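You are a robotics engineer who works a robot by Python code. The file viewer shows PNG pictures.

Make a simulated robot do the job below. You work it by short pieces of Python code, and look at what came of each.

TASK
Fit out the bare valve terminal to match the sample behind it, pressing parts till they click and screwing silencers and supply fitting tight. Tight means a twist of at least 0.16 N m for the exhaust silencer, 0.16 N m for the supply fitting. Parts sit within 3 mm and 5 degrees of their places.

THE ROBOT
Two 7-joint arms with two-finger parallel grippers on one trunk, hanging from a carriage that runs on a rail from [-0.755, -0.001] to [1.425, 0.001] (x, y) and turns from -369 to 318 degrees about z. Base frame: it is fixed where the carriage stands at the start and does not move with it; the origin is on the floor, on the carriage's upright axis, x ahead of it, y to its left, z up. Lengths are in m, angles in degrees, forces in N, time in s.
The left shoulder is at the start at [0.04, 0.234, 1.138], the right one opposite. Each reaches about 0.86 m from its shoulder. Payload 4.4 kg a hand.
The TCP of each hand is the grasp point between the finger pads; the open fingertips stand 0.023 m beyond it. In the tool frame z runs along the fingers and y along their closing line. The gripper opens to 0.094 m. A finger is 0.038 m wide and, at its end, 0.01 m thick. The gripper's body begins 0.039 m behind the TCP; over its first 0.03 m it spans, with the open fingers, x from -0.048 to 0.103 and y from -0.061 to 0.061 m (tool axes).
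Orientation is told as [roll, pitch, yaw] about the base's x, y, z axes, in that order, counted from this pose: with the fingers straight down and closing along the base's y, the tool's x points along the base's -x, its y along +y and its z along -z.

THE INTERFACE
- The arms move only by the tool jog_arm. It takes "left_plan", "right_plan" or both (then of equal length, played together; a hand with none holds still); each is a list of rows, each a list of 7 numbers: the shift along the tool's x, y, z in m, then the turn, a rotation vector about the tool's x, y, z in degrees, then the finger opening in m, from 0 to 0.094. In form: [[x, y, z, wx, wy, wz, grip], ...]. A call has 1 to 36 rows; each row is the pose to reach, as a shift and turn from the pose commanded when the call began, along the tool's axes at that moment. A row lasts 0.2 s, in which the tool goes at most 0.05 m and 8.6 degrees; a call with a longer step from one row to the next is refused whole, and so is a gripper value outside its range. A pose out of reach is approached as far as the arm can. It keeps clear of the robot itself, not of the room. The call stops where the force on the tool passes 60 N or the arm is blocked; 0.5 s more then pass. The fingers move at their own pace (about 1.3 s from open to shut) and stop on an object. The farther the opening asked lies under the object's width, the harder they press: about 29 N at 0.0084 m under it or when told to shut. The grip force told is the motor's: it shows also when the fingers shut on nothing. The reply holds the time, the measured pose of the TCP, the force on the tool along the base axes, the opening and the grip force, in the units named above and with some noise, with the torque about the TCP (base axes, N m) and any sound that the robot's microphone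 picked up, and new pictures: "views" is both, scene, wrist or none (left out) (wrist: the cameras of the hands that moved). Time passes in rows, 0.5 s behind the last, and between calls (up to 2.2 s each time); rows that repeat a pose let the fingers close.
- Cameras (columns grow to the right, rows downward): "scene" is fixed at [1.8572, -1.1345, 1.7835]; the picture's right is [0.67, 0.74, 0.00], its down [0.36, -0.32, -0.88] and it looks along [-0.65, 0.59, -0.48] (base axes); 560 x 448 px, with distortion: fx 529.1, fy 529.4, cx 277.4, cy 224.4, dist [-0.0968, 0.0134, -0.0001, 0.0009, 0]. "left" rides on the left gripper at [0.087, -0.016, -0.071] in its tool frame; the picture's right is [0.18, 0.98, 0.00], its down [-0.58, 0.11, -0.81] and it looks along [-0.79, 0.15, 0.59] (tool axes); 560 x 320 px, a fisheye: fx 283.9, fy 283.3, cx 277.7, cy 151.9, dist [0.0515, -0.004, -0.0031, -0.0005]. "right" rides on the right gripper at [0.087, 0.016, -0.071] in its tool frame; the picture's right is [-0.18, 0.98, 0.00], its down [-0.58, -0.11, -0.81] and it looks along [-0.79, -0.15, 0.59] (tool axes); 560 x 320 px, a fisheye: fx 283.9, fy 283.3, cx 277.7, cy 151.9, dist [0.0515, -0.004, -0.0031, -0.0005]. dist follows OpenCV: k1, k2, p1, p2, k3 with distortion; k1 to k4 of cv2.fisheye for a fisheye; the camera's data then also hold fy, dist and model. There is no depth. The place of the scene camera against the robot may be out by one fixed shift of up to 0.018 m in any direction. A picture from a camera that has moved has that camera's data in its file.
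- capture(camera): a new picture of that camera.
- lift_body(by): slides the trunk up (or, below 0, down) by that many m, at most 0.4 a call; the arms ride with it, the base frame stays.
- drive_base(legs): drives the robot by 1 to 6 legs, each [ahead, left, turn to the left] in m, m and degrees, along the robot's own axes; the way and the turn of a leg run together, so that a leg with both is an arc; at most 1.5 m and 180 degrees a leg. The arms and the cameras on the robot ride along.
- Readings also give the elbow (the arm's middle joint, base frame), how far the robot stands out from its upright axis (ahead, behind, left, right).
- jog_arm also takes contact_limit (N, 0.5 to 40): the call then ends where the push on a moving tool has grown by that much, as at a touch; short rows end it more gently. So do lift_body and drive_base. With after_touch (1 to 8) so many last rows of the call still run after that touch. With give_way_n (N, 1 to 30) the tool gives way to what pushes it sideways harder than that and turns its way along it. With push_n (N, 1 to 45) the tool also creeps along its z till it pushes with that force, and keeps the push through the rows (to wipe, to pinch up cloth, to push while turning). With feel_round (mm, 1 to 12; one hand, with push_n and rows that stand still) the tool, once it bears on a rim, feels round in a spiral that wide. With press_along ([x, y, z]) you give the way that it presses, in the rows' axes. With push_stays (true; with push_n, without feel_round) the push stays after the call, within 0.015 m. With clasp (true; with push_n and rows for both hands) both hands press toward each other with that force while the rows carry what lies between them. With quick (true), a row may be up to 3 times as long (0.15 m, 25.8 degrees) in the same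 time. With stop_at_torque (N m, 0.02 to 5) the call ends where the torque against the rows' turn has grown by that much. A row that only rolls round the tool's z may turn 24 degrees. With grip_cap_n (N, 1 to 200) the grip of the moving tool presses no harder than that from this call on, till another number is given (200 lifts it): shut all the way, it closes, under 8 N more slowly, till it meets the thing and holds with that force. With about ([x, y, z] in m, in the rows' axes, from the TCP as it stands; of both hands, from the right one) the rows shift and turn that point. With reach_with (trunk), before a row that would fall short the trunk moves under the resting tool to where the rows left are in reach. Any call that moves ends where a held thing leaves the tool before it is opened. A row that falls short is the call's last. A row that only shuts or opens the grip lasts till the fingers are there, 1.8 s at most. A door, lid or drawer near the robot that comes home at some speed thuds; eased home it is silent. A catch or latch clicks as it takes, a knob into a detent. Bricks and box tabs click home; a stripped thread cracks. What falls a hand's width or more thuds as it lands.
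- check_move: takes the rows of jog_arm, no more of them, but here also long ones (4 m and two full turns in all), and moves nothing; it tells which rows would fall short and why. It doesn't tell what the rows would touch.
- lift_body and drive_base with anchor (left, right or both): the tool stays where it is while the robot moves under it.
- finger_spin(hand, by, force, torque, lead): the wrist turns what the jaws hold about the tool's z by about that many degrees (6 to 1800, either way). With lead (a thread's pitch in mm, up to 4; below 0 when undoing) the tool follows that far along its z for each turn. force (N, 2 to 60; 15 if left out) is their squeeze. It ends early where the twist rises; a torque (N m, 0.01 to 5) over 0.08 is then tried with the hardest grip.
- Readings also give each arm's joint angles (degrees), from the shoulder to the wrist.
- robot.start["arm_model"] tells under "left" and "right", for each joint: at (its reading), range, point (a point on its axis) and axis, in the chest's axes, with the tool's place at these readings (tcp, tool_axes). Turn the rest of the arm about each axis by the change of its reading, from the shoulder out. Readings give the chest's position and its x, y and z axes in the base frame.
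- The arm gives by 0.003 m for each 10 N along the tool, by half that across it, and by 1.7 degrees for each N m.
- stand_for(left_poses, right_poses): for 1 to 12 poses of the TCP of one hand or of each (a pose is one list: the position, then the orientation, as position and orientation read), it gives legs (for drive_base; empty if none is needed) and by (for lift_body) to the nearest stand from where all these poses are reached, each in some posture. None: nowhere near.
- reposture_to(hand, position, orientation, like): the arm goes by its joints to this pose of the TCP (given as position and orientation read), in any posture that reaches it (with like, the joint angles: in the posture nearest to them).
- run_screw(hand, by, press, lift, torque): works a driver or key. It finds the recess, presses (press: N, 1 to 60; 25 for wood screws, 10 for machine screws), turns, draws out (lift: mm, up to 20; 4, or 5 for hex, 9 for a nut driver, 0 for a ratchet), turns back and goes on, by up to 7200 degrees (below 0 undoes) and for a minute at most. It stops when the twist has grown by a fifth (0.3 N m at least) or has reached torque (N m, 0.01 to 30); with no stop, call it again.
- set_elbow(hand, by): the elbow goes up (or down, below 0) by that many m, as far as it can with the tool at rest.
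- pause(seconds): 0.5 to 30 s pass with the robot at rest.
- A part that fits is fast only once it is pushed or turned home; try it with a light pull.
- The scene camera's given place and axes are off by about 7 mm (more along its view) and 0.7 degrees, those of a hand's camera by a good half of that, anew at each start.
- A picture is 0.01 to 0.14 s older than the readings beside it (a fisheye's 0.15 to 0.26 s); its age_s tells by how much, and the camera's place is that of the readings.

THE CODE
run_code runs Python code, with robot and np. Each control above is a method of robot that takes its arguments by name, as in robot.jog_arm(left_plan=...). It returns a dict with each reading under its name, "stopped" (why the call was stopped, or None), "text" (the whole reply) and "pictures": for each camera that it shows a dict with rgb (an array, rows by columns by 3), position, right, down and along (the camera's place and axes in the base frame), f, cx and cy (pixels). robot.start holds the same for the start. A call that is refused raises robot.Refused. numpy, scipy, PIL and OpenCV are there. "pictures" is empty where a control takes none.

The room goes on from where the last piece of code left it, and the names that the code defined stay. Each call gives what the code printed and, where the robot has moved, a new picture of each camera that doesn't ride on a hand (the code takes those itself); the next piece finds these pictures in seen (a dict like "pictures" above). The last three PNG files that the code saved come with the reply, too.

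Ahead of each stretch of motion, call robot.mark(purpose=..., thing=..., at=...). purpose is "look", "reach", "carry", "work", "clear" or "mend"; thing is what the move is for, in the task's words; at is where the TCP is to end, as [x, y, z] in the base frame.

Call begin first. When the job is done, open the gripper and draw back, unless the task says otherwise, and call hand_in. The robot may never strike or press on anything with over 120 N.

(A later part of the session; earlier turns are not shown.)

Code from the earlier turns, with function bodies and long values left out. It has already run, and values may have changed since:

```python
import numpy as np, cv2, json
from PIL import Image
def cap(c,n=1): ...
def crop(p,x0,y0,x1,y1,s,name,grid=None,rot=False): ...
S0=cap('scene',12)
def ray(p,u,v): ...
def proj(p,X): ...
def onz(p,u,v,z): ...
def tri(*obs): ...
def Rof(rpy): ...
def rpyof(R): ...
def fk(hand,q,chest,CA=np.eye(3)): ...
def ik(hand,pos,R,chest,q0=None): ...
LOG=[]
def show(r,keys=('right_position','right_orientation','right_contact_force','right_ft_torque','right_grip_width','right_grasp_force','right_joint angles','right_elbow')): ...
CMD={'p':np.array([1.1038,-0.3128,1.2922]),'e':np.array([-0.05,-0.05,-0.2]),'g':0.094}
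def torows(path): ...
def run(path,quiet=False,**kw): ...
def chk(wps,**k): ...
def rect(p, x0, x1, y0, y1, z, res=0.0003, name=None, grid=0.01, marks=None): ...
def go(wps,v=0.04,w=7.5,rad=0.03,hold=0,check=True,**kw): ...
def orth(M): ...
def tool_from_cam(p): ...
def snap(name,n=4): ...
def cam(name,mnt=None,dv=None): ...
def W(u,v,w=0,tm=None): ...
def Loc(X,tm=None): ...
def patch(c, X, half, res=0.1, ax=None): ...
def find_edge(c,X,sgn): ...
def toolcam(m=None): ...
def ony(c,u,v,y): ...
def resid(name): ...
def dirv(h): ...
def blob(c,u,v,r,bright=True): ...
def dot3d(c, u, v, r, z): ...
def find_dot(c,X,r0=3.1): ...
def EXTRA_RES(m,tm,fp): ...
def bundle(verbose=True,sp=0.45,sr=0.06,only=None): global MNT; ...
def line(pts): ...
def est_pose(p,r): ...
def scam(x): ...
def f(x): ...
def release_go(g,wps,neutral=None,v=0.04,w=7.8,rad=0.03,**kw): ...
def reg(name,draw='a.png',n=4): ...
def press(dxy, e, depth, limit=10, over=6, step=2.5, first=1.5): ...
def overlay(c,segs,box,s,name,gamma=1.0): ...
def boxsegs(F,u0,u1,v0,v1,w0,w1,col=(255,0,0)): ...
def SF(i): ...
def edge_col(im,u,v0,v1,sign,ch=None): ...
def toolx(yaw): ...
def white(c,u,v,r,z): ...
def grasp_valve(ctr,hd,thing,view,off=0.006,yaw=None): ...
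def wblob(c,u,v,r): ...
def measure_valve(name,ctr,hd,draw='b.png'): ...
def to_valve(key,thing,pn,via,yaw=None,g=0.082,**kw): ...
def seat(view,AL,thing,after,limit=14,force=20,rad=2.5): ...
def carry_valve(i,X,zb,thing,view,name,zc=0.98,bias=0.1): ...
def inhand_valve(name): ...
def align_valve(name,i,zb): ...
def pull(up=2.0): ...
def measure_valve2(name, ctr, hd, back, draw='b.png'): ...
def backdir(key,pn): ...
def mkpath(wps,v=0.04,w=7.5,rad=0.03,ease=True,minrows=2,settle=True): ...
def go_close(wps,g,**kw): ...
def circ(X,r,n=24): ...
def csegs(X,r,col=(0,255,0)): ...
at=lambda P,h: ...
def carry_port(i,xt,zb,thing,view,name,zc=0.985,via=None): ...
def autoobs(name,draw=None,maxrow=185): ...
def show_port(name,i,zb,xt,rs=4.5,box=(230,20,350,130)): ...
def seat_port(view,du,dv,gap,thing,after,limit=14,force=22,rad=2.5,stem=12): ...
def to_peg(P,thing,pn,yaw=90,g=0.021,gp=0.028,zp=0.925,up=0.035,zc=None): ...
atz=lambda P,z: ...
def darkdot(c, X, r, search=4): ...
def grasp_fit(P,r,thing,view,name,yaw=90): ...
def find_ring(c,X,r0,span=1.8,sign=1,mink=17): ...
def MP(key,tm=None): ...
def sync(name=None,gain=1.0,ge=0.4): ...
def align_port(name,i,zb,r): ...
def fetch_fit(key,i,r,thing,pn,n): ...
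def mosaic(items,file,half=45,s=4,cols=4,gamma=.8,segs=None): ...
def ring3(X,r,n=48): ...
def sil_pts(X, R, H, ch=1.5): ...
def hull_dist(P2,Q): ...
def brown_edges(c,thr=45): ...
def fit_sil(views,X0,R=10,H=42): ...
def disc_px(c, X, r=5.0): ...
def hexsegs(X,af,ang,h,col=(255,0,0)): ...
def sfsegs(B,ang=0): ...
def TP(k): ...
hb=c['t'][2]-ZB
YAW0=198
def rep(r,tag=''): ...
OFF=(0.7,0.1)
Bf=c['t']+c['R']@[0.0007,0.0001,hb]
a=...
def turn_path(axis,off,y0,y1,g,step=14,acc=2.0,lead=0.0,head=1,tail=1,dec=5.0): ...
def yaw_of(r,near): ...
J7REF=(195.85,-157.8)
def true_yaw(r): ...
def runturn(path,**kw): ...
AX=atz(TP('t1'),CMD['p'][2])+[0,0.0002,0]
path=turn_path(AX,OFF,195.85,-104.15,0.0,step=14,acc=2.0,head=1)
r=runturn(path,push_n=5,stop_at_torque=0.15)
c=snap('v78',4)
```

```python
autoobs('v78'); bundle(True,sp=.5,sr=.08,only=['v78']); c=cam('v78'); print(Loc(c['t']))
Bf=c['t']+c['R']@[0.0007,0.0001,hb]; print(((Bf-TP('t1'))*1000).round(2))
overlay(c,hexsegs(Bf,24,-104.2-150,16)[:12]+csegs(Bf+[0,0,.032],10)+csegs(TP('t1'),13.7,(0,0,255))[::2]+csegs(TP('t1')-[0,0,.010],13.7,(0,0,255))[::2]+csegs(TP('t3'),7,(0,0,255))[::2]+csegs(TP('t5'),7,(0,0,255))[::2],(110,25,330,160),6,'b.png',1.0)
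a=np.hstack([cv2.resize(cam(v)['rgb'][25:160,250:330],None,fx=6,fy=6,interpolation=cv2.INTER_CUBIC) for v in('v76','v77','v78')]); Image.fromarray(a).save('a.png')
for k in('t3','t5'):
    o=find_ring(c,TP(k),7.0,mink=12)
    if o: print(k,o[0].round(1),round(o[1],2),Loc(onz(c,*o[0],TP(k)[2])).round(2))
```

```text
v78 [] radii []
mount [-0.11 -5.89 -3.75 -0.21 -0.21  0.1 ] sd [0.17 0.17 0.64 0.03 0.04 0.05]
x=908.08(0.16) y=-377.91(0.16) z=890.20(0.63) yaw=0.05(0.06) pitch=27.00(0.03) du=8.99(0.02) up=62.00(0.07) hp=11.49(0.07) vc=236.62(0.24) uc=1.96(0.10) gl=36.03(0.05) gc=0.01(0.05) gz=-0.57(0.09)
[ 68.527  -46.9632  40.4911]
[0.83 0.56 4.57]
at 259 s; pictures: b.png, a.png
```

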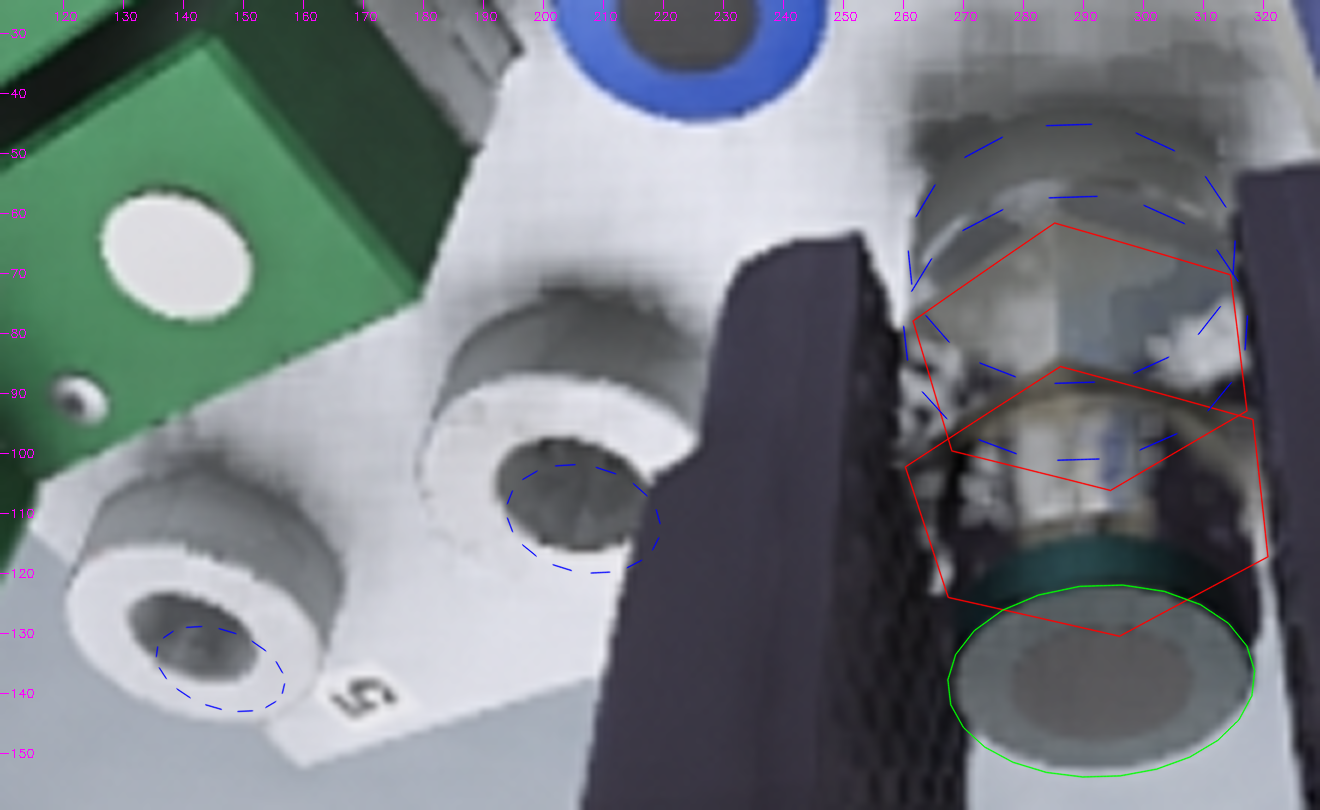

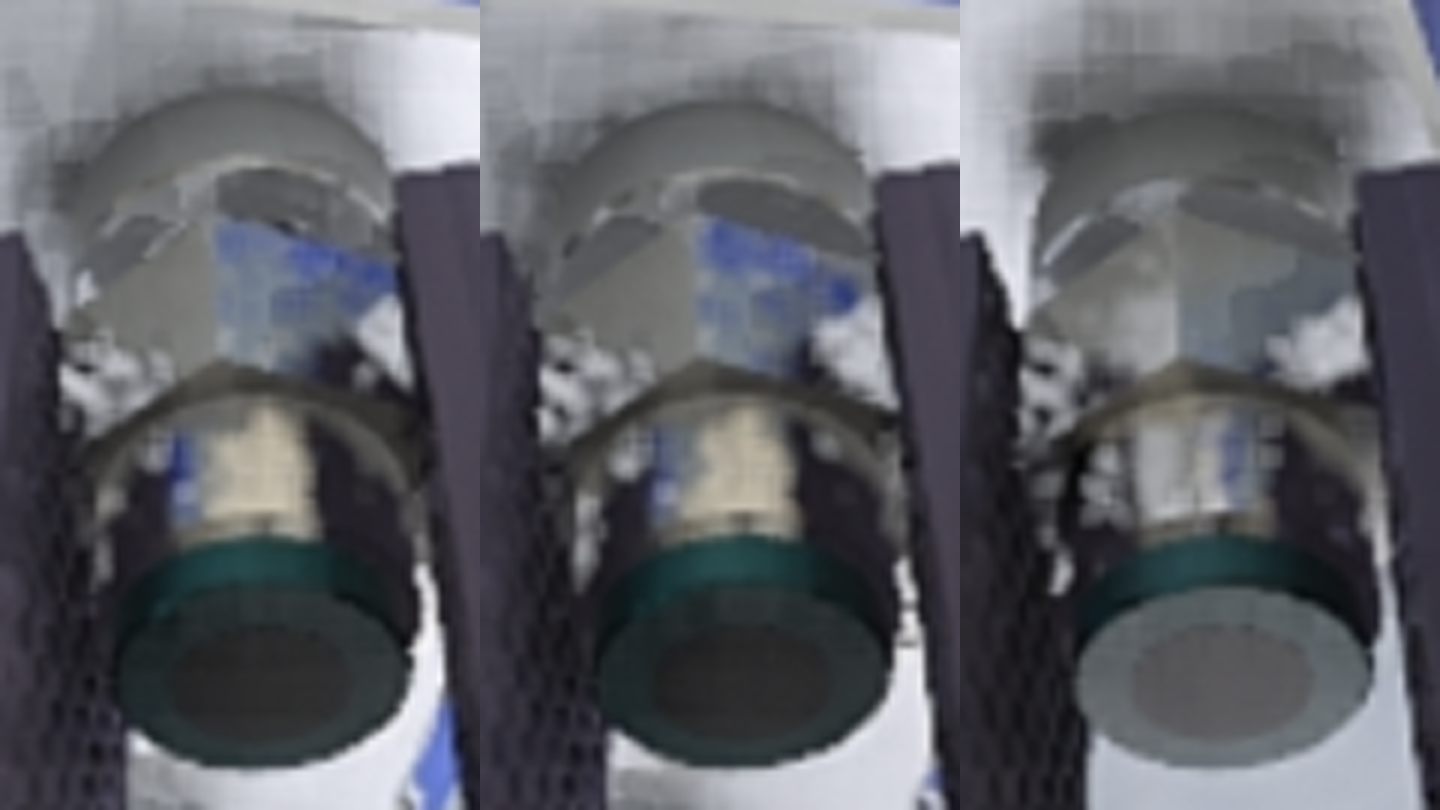

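```python
robot.mark(purpose='work',thing='supply fitting',at=(CMD['p']-[0,0,0.002]).tolist())
r=robot.finger_spin(hand='right',by=600,force=14,torque=0.25,lead=1.34); rep(r,'spin'); print(r['text'][-700:])
def after_spin(r):
    CMD['last']=r; CMD['p']=np.array(r['right_position'],float); CMD['e']=np.array([r['right_orientation'][0]*.5,r['right_orientation'][1]*.5,true_yaw(r)]); CMD['g']=r['right_grip_width']
    LOG.append({k:v for k,v in r.items() if k!='pictures'})
after_spin(r)
c=snap('v79',4); Image.fromarray(c['rgb']).resize((1120,640)).save('c.png'); print(Loc(c['t']),rpyof(c['R']))
```

```text
spin None | heard None | t 303.8 | loc [ 67.9 -46.8  37.5] [-0.1, -0.3, 15.3] F [0.4, 0.3, 0.2] T [0.0, 0.01, -0.02] gw 0.0385 0.1 j7 15.2
    {'left_mean force': [-0.17, 0.14, -0.13], 'right_mean force': [0.2, 0.26, 0.08], 'fingers rolled': 600.0, 'strokes': 5}
s: [100.7, 27.8, -70.8, 83.8, 97.5, -114.8, 59.3]
left_elbow: [0.9283, 0.3836, 1.4245]
right_position: [0.976, -0.4247, 0.9277]
right_orientation: [-0.1, -0.3, 15.3]
right_contact_force: [0.4, 0.3, 0.2]
right_mean force: [0.2, 0.26, 0.08]
right_ft_torque: [0.0, 0.01, -0.02]
right_grip_width: 0.0385
right_grasp_force: 0.1
right_joint angles: [27.4, 62.8, -51.6, 98.8, 61.8, -74.4, 15.2]
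right_elbow: [0.698, -0.5581, 1.192]
trunk travel left (down, up): [-0.491, 0.279]
robot x, y, heading: [0.5511, 0.0033, -0.1]
stands out: [0.607, 0.094, 0.463, 0.635]
chest position: [0.5504, 0.0003, 1.3536]
chest axes: [[1.0, -0.0029, 0.0], [0.0029, 1.0, 0.0], [0.0, 0.0, 1.0]]
fingers rolled: 600.0
strokes: 5
[ 68.2454 -46.183   37.6672] [-0.132  -0.1886 15.3043]
at 304 s; pictures: scene, c.png
```

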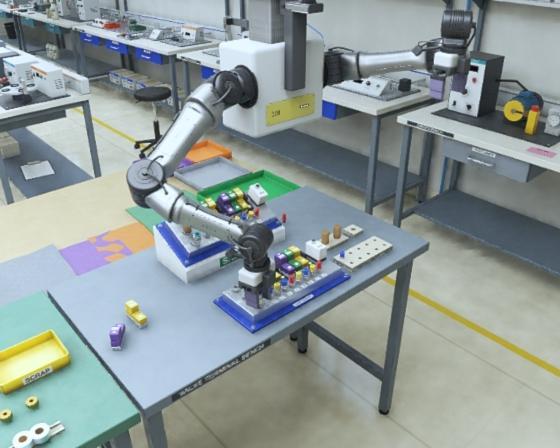

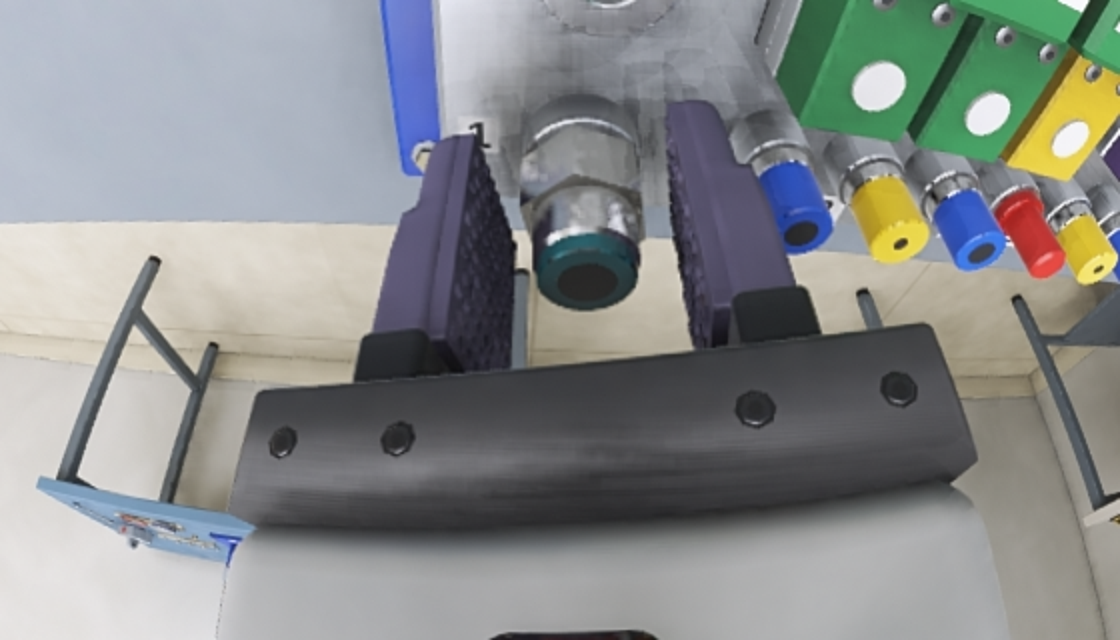

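```python
autoobs('v79'); bundle(True,sp=.5,sr=.08,only=['v79']); c=cam('v79'); print(Loc(c['t']))
def sf_height(c):
    best=None
    p,rd=disc_px(c,TP('t1')+[0,0,0.034]); o,d=ray(c,*p); A=TP('t1')
    s=((A-o)[:2]@d[:2])/(d[:2]@d[:2]); X=o+s*d; return (X[2]-A[2])*1000-32,((X-A)[:2]*1000).round(2),rd
print(sf_height(c))
g=sf_height(c)[0]; Bf=TP('t1')+[0,0,g/1000]
overlay(c,hexsegs(Bf,24,15.3-150,16)[:12]+csegs(Bf+[0,0,.032],6)+csegs(TP('t1'),13.7,(0,0,255))[::2]+csegs(TP('t1')-[0,0,.010],13.7,(0,0,255))[::2],(250,35,330,165),8,'b.png',1.0)
```

```text
v79 [('w', 1), ('w', 2), ('w', 3)] radii []
mount [-0.15 -5.89 -3.71 -0.21 -0.21  0.11] sd [0.16 0.16 0.63 0.03 0.04 0.05]
x=908.07(0.15) y=-377.87(0.15) z=890.17(0.63) yaw=0.04(0.05) pitch=26.99(0.03) du=8.99(0.02) up=61.99(0.07) hp=11.49(0.07) vc=236.60(0.24) uc=1.96(0.10) gl=36.03(0.05) gc=0.01(0.05) gz=-0.57(0.09)
v79 3 rms 0.11 max 0.18 ('w', 1) [ 0.27 -0.17  0.04 -0.    0.    0.  ]
[ 68.5351 -46.3825  37.7371]
(np.float64(3.0015941498116305), array([-0.07,  0.44]), np.float64(6.046641158675257))
at 304 s; pictures: b.png
```

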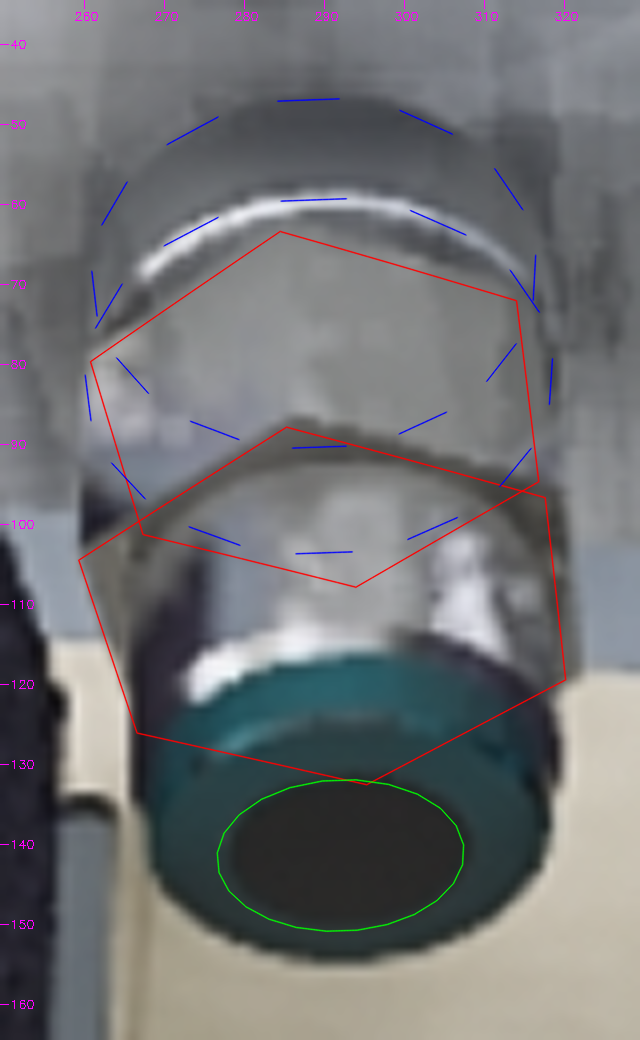

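```python
robot.mark(purpose='work',thing='supply fitting',at=(CMD['p']-[0,0,0.002]).tolist())
r=robot.finger_spin(hand='right',by=1080,force=14,torque=0.25,lead=1.34); rep(r,'spin'); print(r['text'][-400:])
after_spin(r)
c=reg('v80'); print(sf_height(c))
g=sf_height(c)[0]; Bf=TP('t1')+[0,0,g/1000]
overlay(c,csegs(Bf+[0,0,.032],6)+csegs(TP('t1'),13.7,(0,0,255))[::2]+csegs(TP('t1')-[0,0,.010],13.7,(0,0,255))[::2],(250,35,330,165),8,'b.png',1.0)
```

```text
spin the arm was blocked (forearm on something outside); the commanded pose is now the measured one | heard None | t 311.0 | loc [ 66.9 -47.1  38.1] [-0.3, -0.2, -162.1] F [2.3, 17.4, -0.2] T [0.14, 0.0, -0.01] gw 0.0245 13.6 j7 173.8
    {'the right forearm leant on something, up to 52 N': '', 'hardest press of base, trunk or arm so far': '44 N', 'stops so far': 1, 'fingers rolled': 153.0, 'strokes': 2}
heading: [0.5511, 0.0033, -0.0]
stands out: [0.607, 0.094, 0.462, 0.548]
chest position: [0.5506, -0.002, 1.3551]
chest axes: [[1.0, -0.0025, 0.0002], [0.0025, 1.0, -0.0023], [-0.0002, 0.0023, 1.0]]
hardest press of base, trunk or arm so far: 44 N
stops so far: 1
stopped: the arm was blocked (forearm on something outside); the commanded pose is now the measured one
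fingers rolled: 153.0
strokes: 2
v80 [('w', 1), ('w', 2), ('w', 3), ('w', 4), ('w', 5)] radii []
v80 [('w', 1), ('w', 2), ('w', 3), ('w', 4), ('w', 5)] radii []
mount [-0.14 -5.88 -3.72 -0.21 -0.21  0.11] sd [0.16 0.16 0.63 0.03 0.04 0.05]
x=908.06(0.15) y=-377.88(0.14) z=890.19(0.63) yaw=0.03(0.05) pitch=26.99(0.02) du=8.99(0.02) up=61.99(0.07) hp=11.49(0.07) vc=236.60(0.23) uc=1.96(0.10) gl=36.03(0.05) gc=0.01(0.05) gz=-0.57(0.09)
v80 5 rms 0.16 max 0.33 ('w', 2) [ 0.12  0.1  -0.26 -0.02 -0.   -0.  ]
tcp loc [ 67.7  -47.17  38.37] [  -0.32   -0.14 -162.07]
(np.float64(1.673820181167713), array([ 0.05, -0.24]), np.float64(6.000269614903409))
at 311 s; hardest press of base, trunk or arm so far: 44 N; pictures: scene, a.png, b.png
```

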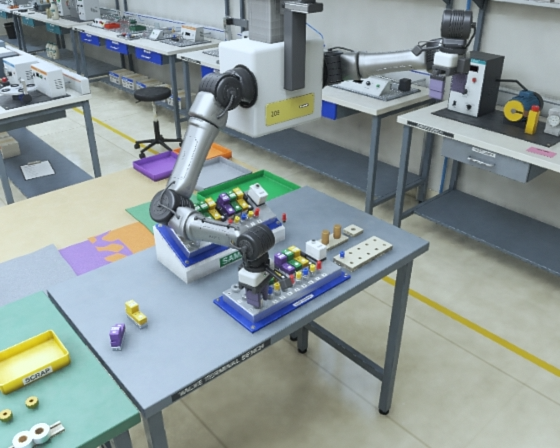

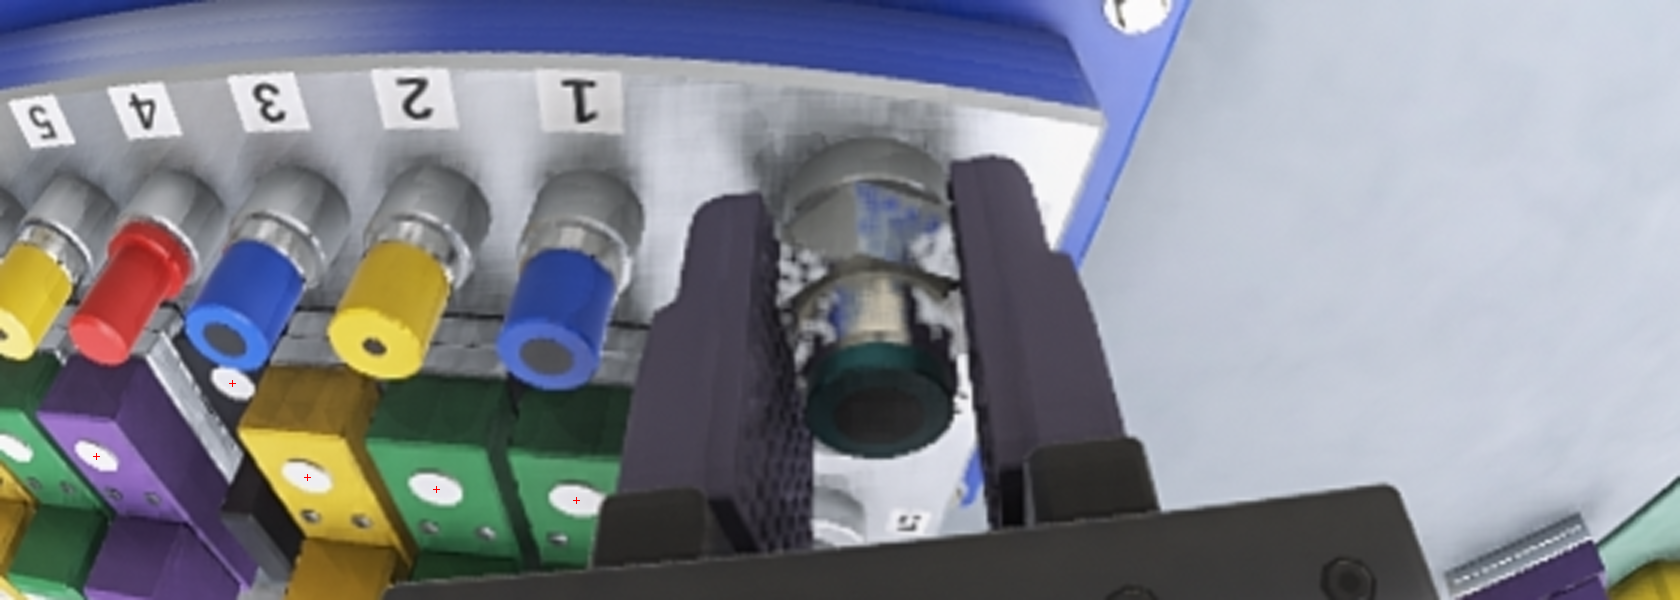

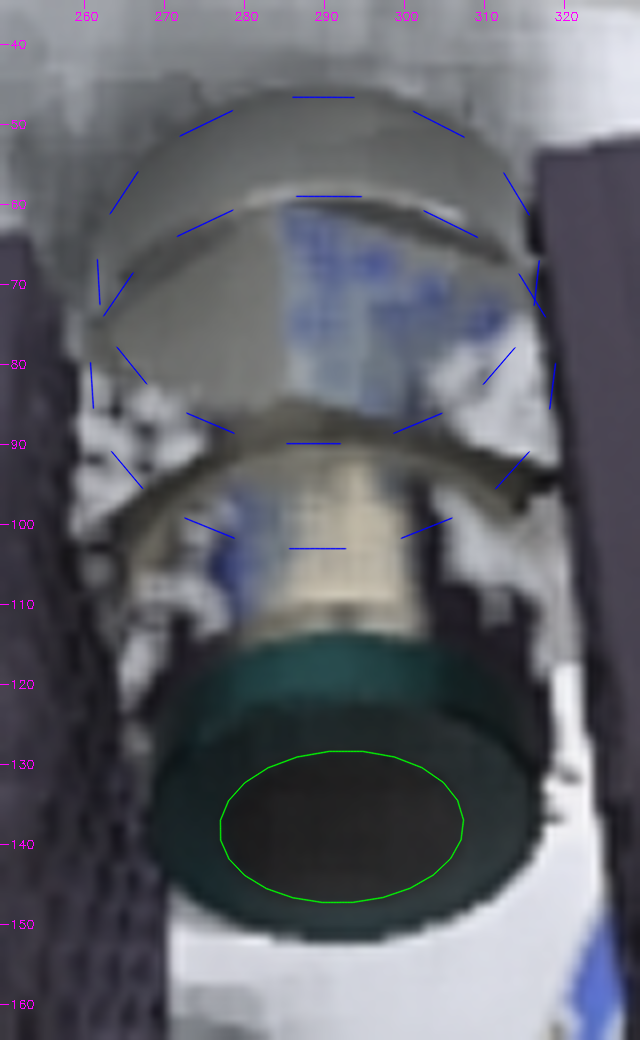

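```python
print(r['text'])
s=cap('scene',6); crop(s,120,130,340,340,6,'a.png',grid=20)
for L in LOG[-5:]: print(L['time_s'],L['right_orientation'],L['right_joint angles'],L['right_elbow'])
am=robot.start['arm_model']['right']; print(am)
```

```text
time_s: 311.0
left_position: [1.1048, 0.1431, 1.407]
left_orientation: [-0.1, -0.1, -0.2]
left_contact_force: [0.2, 0.0, 0.1]
left_ft_torque: [0.01, -0.02, -0.01]
left_grip_width: 0.094
left_grasp_force: 0.0
left_joint angles: [100.6, 27.8, -70.8, 83.8, 97.5, -114.8, 59.2]
left_elbow: [0.9303, 0.382, 1.4255]
right_position: [0.975, -0.4249, 0.9283]
right_orientation: [-0.3, -0.2, -162.1]
right_contact_force: [2.3, 17.4, -0.2]
right_ft_torque: [0.14, 0.0, -0.01]
right_grip_width: 0.0245
right_grasp_force: 13.6
right_joint angles: [6.5, 39.4, -8.0, 98.7, 40.7, -98.1, 173.8]
right_elbow: [0.6529, -0.4704, 1.0673]
the right forearm leant on something, up to 52 N
trunk travel left (down, up): [-0.492, 0.278]
robot x, y, heading: [0.5511, 0.0033, -0.0]
stands out: [0.607, 0.094, 0.462, 0.548]
chest position: [0.5506, -0.002, 1.3551]
chest axes: [[1.0, -0.0025, 0.0002], [0.0025, 1.0, -0.0023], [-0.0002, 0.0023, 1.0]]
hardest press of base, trunk or arm so far: 44 N
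stops so far: 1
stopped: the arm was blocked (forearm on something outside); the commanded pose is now the measured one
fingers rolled: 153.0
strokes: 2
250.6 [-0.1, -0.1, -162.1] [65.6, 67.7, -101.1, 100.0, 73.3, -59.0, -160.2] [0.741, -0.5699, 1.2781]
252.1 [-0.5, -0.1, -161.6] [64.9, 67.3, -101.1, 99.2, 73.5, -58.3, -161.1] [0.7426, -0.5666, 1.2752]
259.1 [0.0, 0.0, -104.2] [38.5, 65.9, -66.8, 99.0, 66.0, -69.0, 137.4] [0.7081, -0.5659, 1.2206]
303.8 [-0.1, -0.3, 15.3] [27.4, 62.8, -51.6, 98.8, 61.8, -74.4, 15.2] [0.698, -0.5581, 1.192]
311.0 [-0.3, -0.2, -162.1] [6.5, 39.4, -8.0, 98.7, 40.7, -98.1, 173.8] [0.6529, -0.4704, 1.0673]
{'at': [86.59, 47.07, -62.37, 91.23, 87.96, -115.16, 43.13], 'range': [[-66.0, 170.0], [-23.0, 147.0], [-147.0, 147.0], [2.0, 144.0], [-164.0, 164.0], [-115.0, 115.0], [-172.0, 172.0]], 'point': [[0.04, -0.1614, 0.0], [0.04, -0.2343, 0.0], [0.1164, -0.3166, -0.0045], [0.3157, -0.4897, -0.0019], [0.4062, -0.4477, 0.0414], [0.5524, -0.3107, 0.1355], [0.5524, -0.3107, 0.0805]], 'axis': [[0.0, -1.0, 0.0], [-0.0595, 0.0, -0.9982], [0.6799, -0.7322, -0.0405], [-0.2862, -0.3158, 0.9046], [0.6604, 0.619, 0.4251], [0.6836, -0.7299, 0.0008], [0.0004, -0.0007, -1.0]], 'slides': [False, False, False, False, False, False, False], 'tcp': [0.5525, -0.3108, -0.0265], 'tool_axes': [[-1.0, 0.0, -0.0004], [0.0, 1.0, -0.0007], [0.0004, -0.0007, -1.0]]}
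at 311 s; hardest press of base, trunk or arm so far: 44 N; pictures: a.png
```

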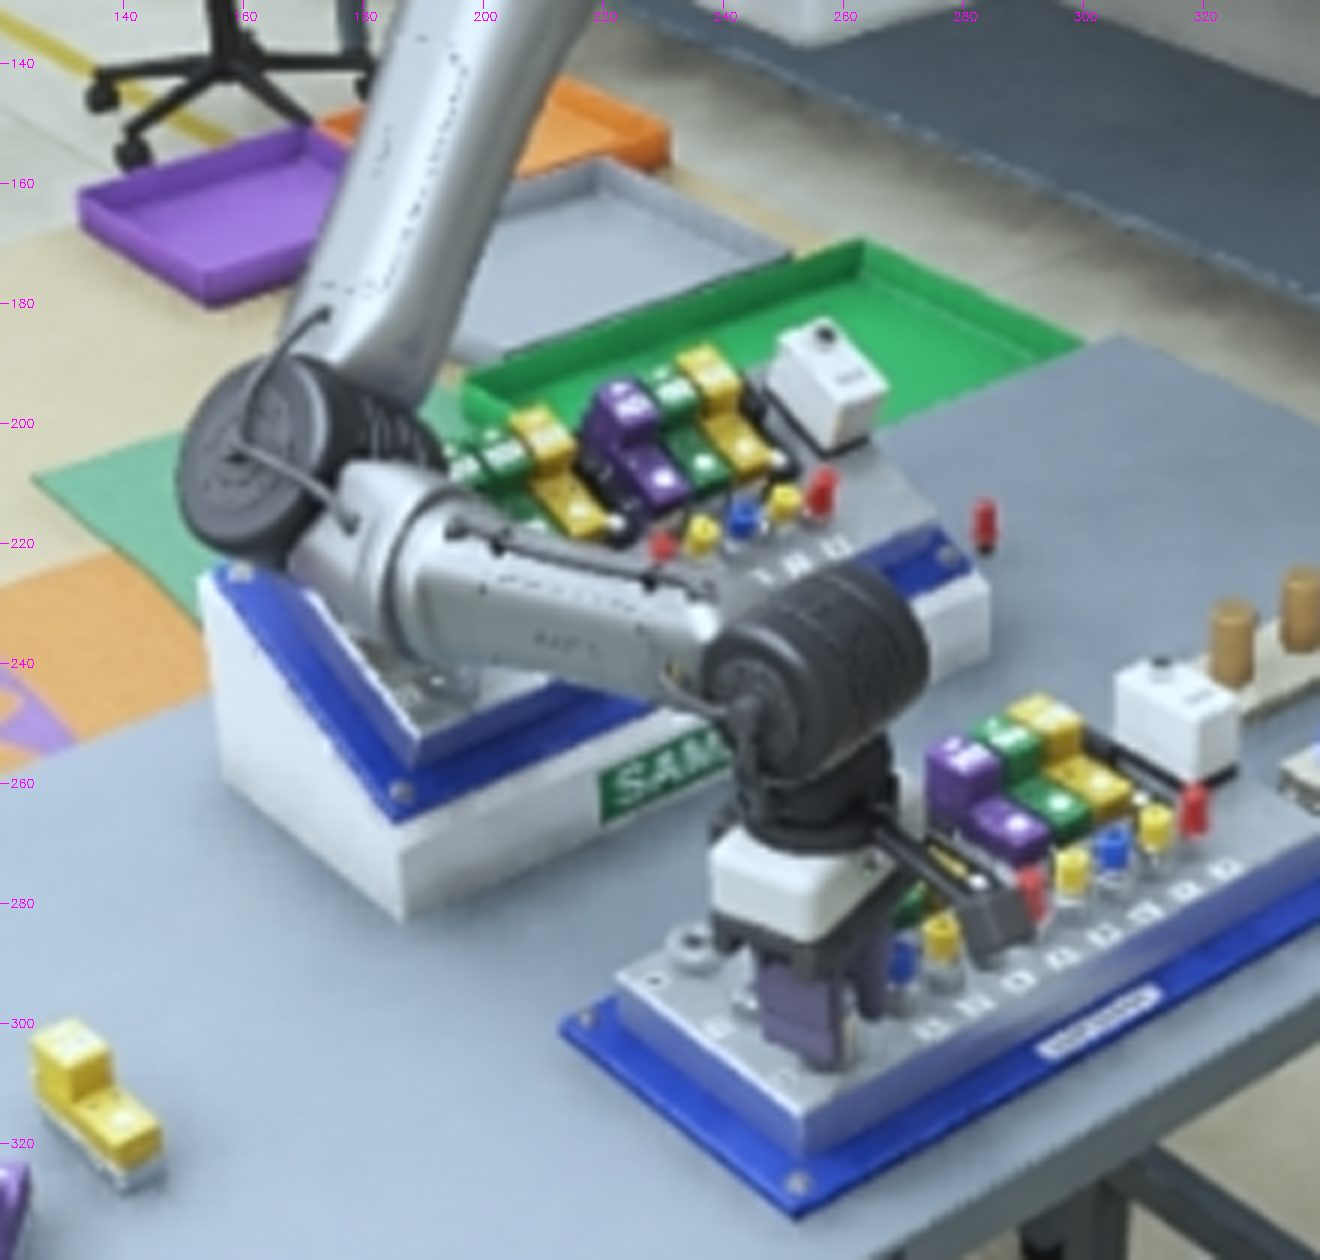

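```python
robot.mark(purpose='mend',thing='supply fitting',at=CMD['p'].tolist())
CMD['g']=0.0245; CMD['e']=np.array([-0.3,-0.15,-162.1]); p0=CMD['p'].copy()
ys=[-162.1,-157,-147,-132,-117,-106,-102,-102]
path=[np.r_[p0+[0,0,0.002*min(i/3,1)],0,0,y,0.034] for i,y in enumerate(ys)]
r=runturn(path); rep(r,'back'); print(r['right_joint angles'],r['right_elbow'])
if r['stopped'] is None:
    r=robot.set_elbow(hand='right',by=0.22); CMD['last']=r; rep(r,'elbow'); print(r['right_joint angles'],r['right_elbow'])
s=cap('scene',6); crop(s,120,130,340,340,6,'a.png',grid=20)
```

```text
back stopped in row 2 (right hand): the arm was blocked (forearm on something outside); the commanded pose is now the measured one | heard None | t 312.1 | loc [ 68.  -48.8  38.7] [0.0, -0.2, -161.8] F [0.7, -0.5, 0.1] T [-0.02, 0.01, 0.03] gw 0.0343 0.1 j7 173.4
    {"right joints allow a turn about the tool's z of": [60.0, -360.0], 'the right forearm leant on something, up to 65 N': '', 'hardest press of base, trunk or arm so far': '61 N', 'stops so far': 2, 'stopped in row 2 (right hand)': 'the arm was blocked (forearm on something outside); the commanded pose is now the measured one'}
[6.5, 39.2, -7.9, 98.9, 40.3, -98.5, 173.4] [0.6521, -0.4685, 1.0642]
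at 312 s; hardest press of base, trunk or arm so far: 61 N; pictures: scene, a.png
```

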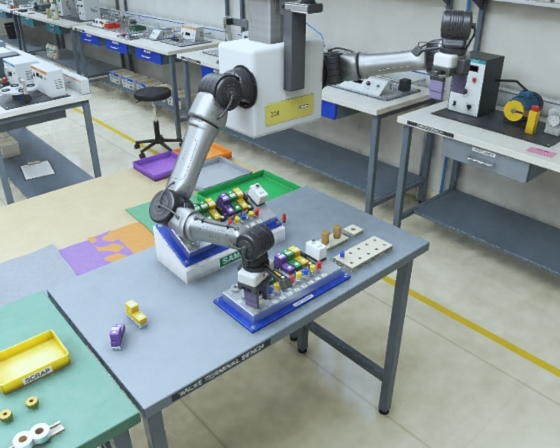

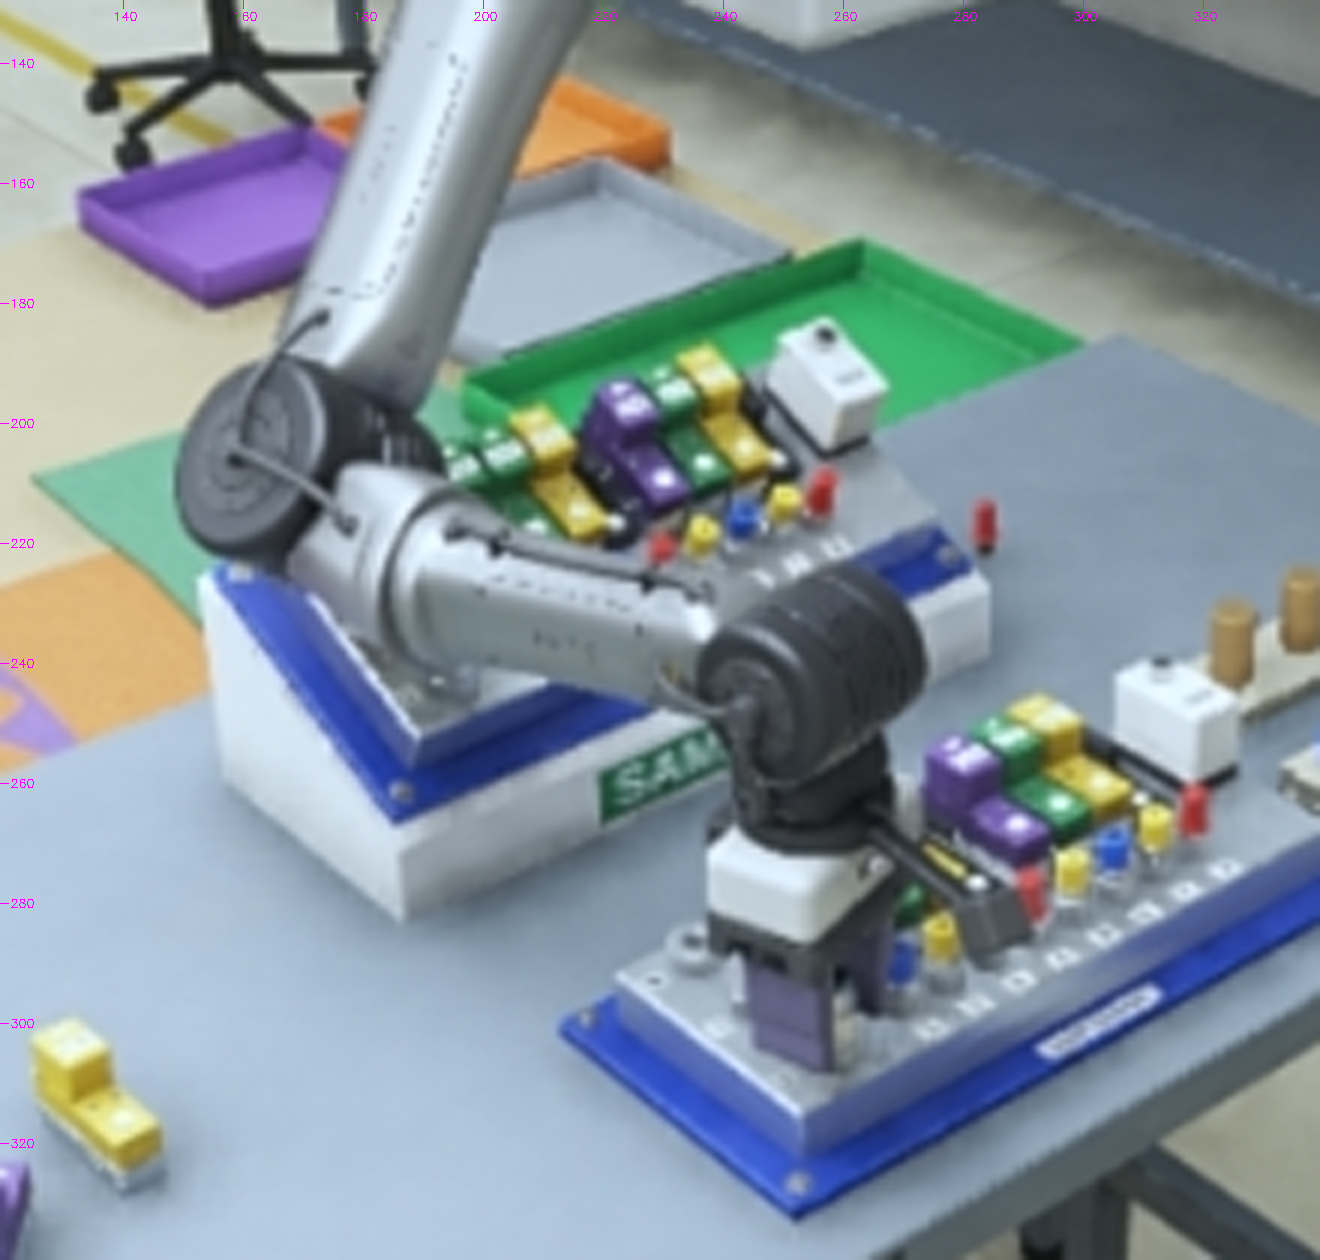

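```python
robot.mark(purpose='mend',thing='supply fitting',at=(CMD['p']+[0,0,0.10]).tolist())
r=robot.lift_body(by=0.10); CMD['last']=r; rep(r,'lift'); print(r['right_joint angles'],r['right_elbow'],r['chest position'])
s=cap('scene',6); crop(s,120,130,340,340,6,'a.png',grid=20)
```

```text
lift None | heard None | t 313.9 | loc [ 66.6 -41.7 134.9] [-0.8, -0.1, -161.7] F [-0.3, 0.6, 0.1] T [0.0, -0.01, 0.01] gw 0.0343 0.0 j7 173.6
    {'the right forearm leant on something, up to 34 N': '', 'hardest press of base, trunk or arm so far': '61 N', 'stops so far': 2}
[6.4, 39.2, -8.1, 98.8, 40.7, -98.2, 173.6] [0.6543, -0.468, 1.1643] [0.5501, 0.0003, 1.4543]
at 314 s; hardest press of base, trunk or arm so far: 61 N; pictures: scene, a.png
```

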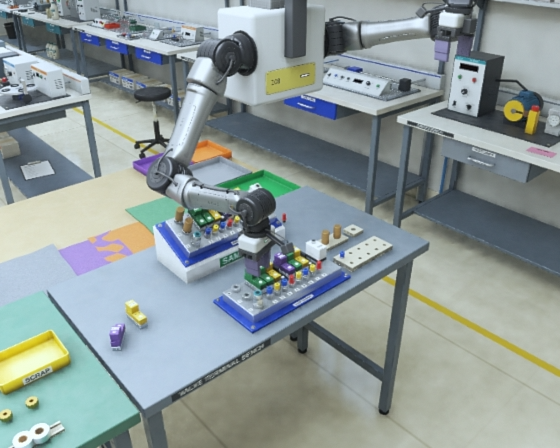

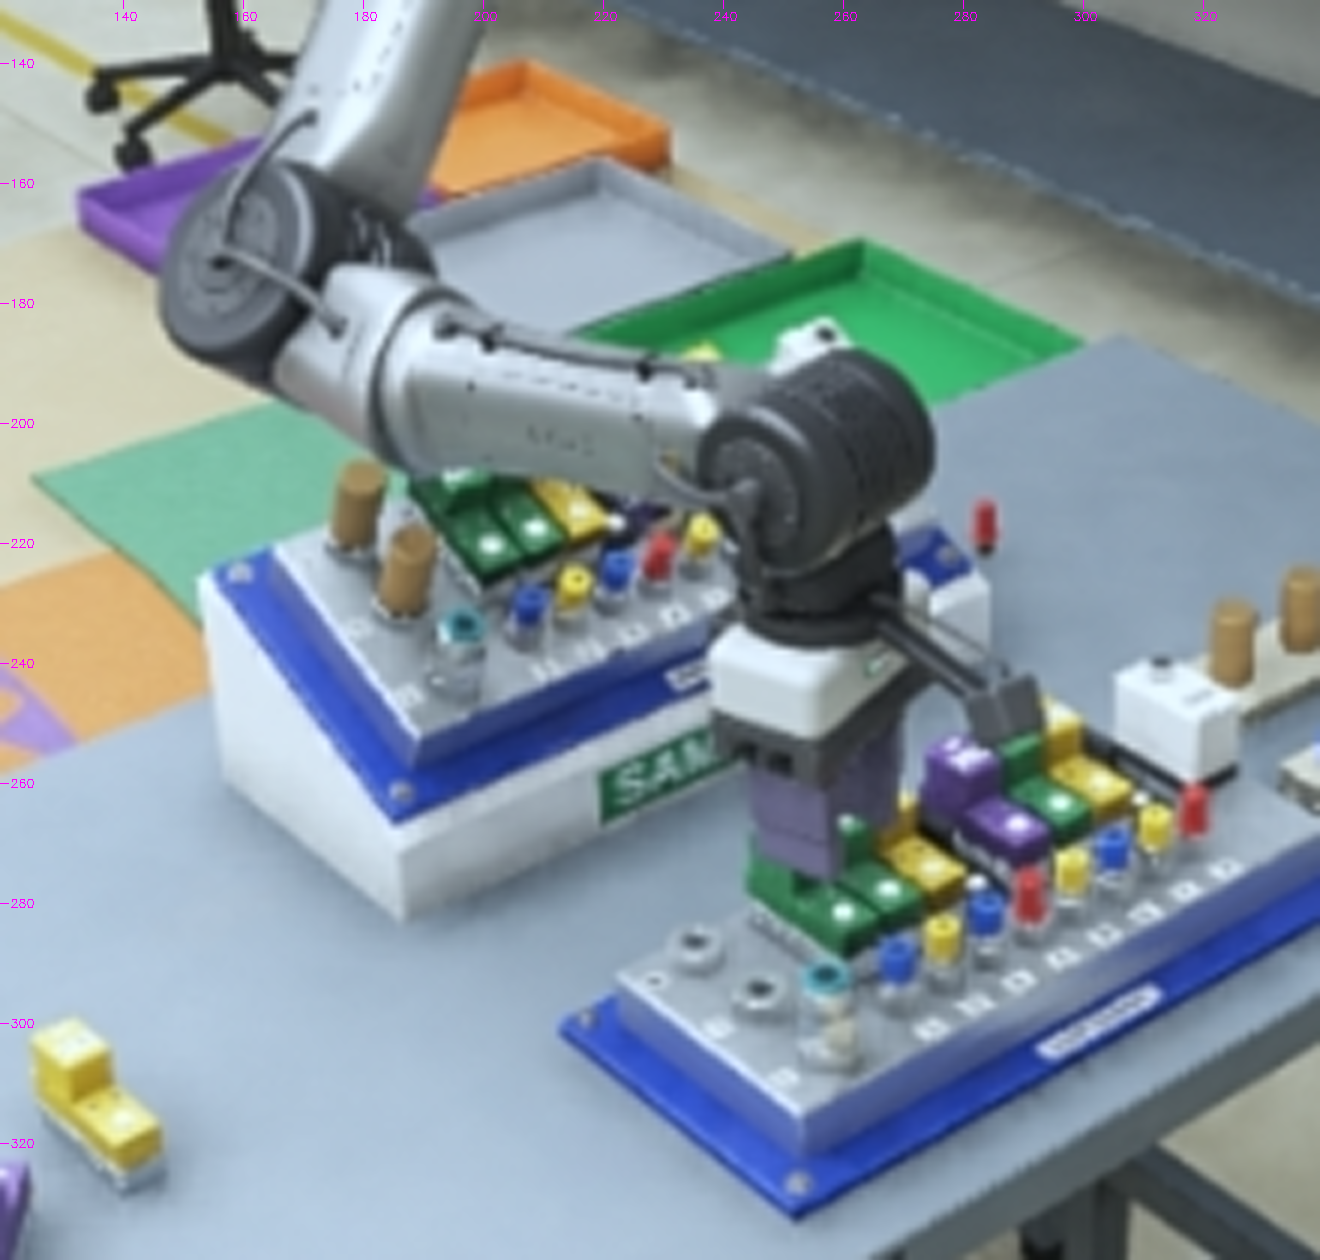

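```python
CMD['p']=np.array(r['right_position']); CMD['e']=np.array([-0.8,-0.1,-161.7]); CMD['g']=0.034
tg=atz(TP('t1'),CMD['p'][2])
robot.mark(purpose='mend',thing='supply fitting',at=tg.tolist())
ys=-161.7+np.cumsum([16,23,23,23,23,23,23,16,8,1.7])
p0=CMD['p'].copy()
path=[np.r_[p0+(tg-p0)*(i+1)/len(ys),0,0,y,0.034] for i,y in enumerate(ys)]
r=runturn(path); rep(r,'back'); print(r['right_joint angles'],r['right_elbow'])
if r['stopped'] is None:
    r=robot.set_elbow(hand='right',by=0.20); CMD['last']=r; rep(r,'elbow'); print(r['right_joint angles'],r['right_elbow'],r['chest position'])
s=cap('scene',6)
a=np.hstack([cv2.resize(x['rgb'][170:295,145:295],None,fx=6,fy=6,interpolation=cv2.INTER_CUBIC) for x in(S0,s)]); Image.fromarray(a).save('a.png')
```

```text
back None | heard None | t 316.2 | loc [ 68.  -46.2 135.7] [-0.2, -0.3, 18.3] F [0.1, -0.2, -0.3] T [-0.05, 0.0, 0.0] gw 0.0343 0.0 j7 9.5
    {"right joints allow a turn about the tool's z of": [250.0, -190.0], 'hardest press of base, trunk or arm so far': '61 N', 'stops so far': 2}
[20.1, 59.5, -40.7, 98.7, 58.3, -78.6, 9.5] [0.6822, -0.548, 1.2669]
elbow None | heard None | t 319.1 | loc [ 67.8 -46.6 136.1] [-0.4, -0.3, 18.0] F [-0.5, 0.7, 0.4] T [-0.03, 0.02, -0.01] gw 0.0343 0.1 j7 26.2
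    {'right hand out of reach, approached as far as the arm can': 'row 1', 'hardest press of base, trunk or arm so far': '61 N', 'stops so far': 2}
[96.4, 56.8, -147.2, 99.4, 83.0, -38.1, 26.2] [0.81, -0.5368, 1.444] [0.5501, -0.0, 1.4491]
at 319 s; hardest press of base, trunk or arm so far: 61 N; pictures: scene, a.png
```

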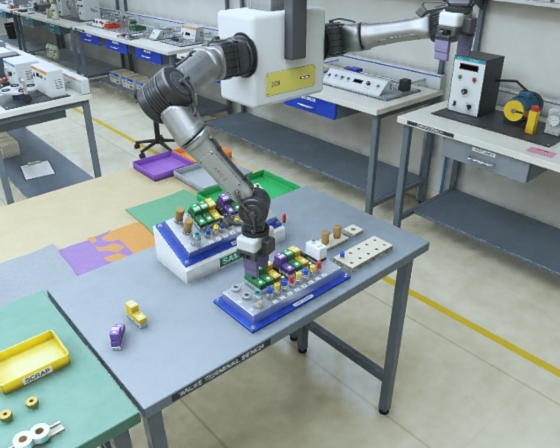

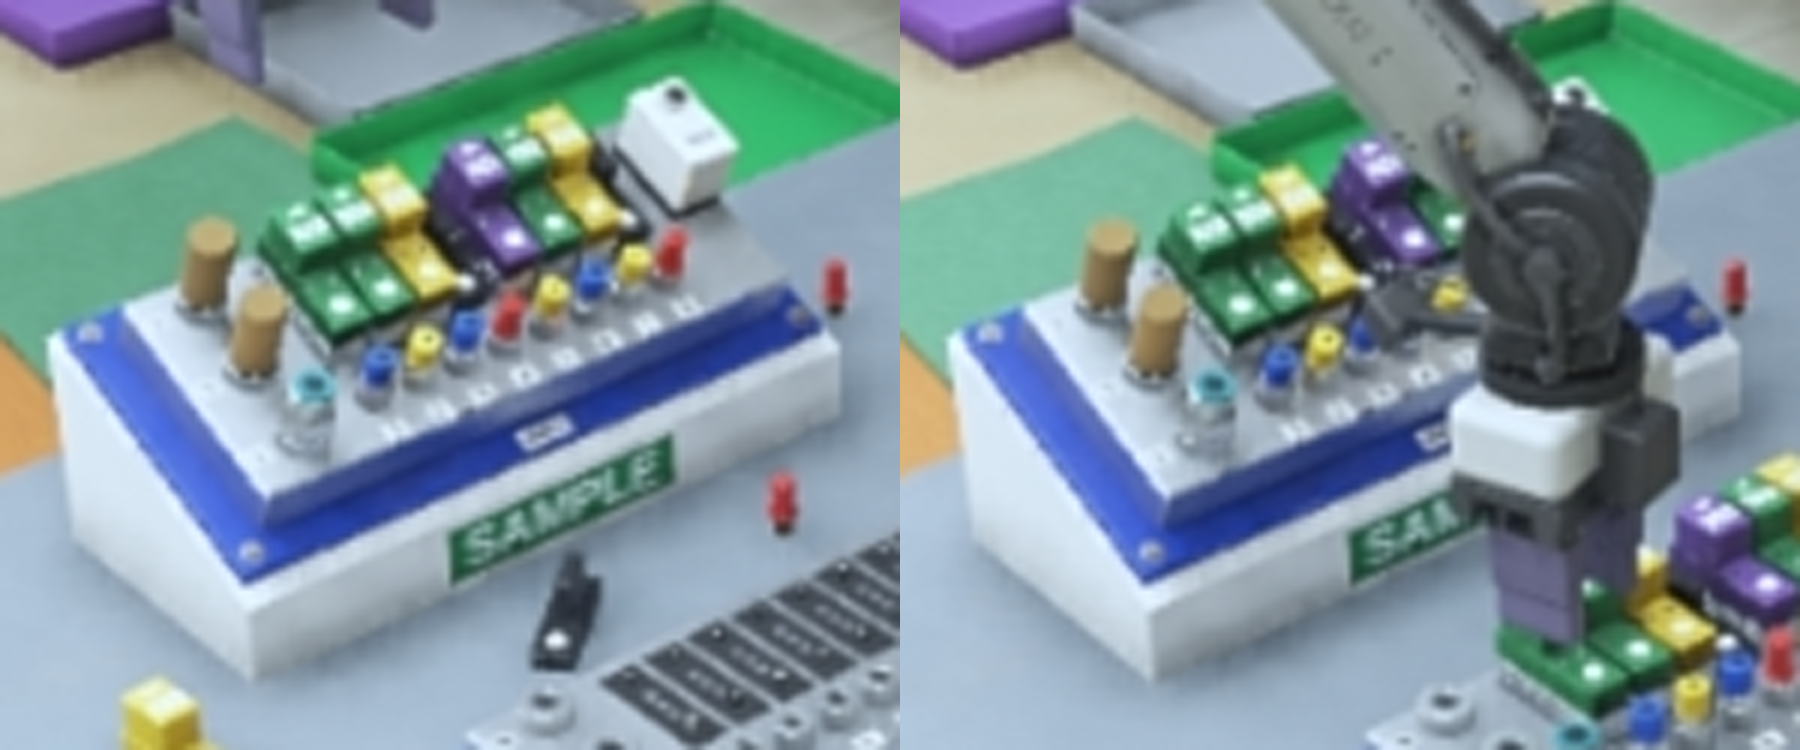

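```python
CMD['p']=np.array([*TP('t1')[:2],r['right_position'][2]]); CMD['e']=np.array([-0.15,-0.15,18.1])
def roll_move(p1,y1,g,step=22,nmin=6):
    y0=CMD['e'][2]; p0=CMD['p'].copy(); n=max(int(np.ceil(abs(y1-y0)/step-1.5)),nmin-4,1)
    wt=np.array([.55]+[1]*n+[.62,.25,.07,.015,.003]); f=np.cumsum(wt)/wt.sum()
    return np.array([np.r_[p0+(p1-p0)*x,0,0,y0+(y1-y0)*x,g] for x in f])
tg=W(68,-46.75,52)
path=roll_move(tg,198,0.036); print(robot.check_move(right_plan=torows(path))['text'])
robot.mark(purpose='mend',thing='supply fitting',at=tg.tolist())
r=runturn(path); rep(r,'down'); print(r['right_joint angles'],r['right_elbow'],r['chest position'])
J7REF=(198,r['right_joint angles'][6])
c=reg('v81'); print(sf_height(c))
g=sf_height(c)[0]; Bf=TP('t1')+[0,0,g/1000]
overlay(c,hexsegs(Bf,24,198-150,16)[:12]+csegs(Bf+[0,0,.032],6)+csegs(TP('t1'),13.7,(0,0,255))[::2]+csegs(TP('t1')-[0,0,.010],13.7,(0,0,255))[::2],(250,20,330,150),8,'b.png',1.0)
```

```text
every row is in reach
Traceback (most recent call last):
  File "code128", line 9, in <module>
    r=runturn(path); rep(r,'down'); print(r['right_joint angles'],r['right_elbow'],r['chest position'])
  File "code119", line 14, in runturn
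    r=run(path,quiet=True,**kw)
  File "code9", line 34, in run
    r=robot.jog_arm(right_plan=torows(path),**kw)
Refused: row 1 steps farther than a row can; nothing moved
at 319 s; hardest press of base, trunk or arm so far: 61 N; pictures: scene
```

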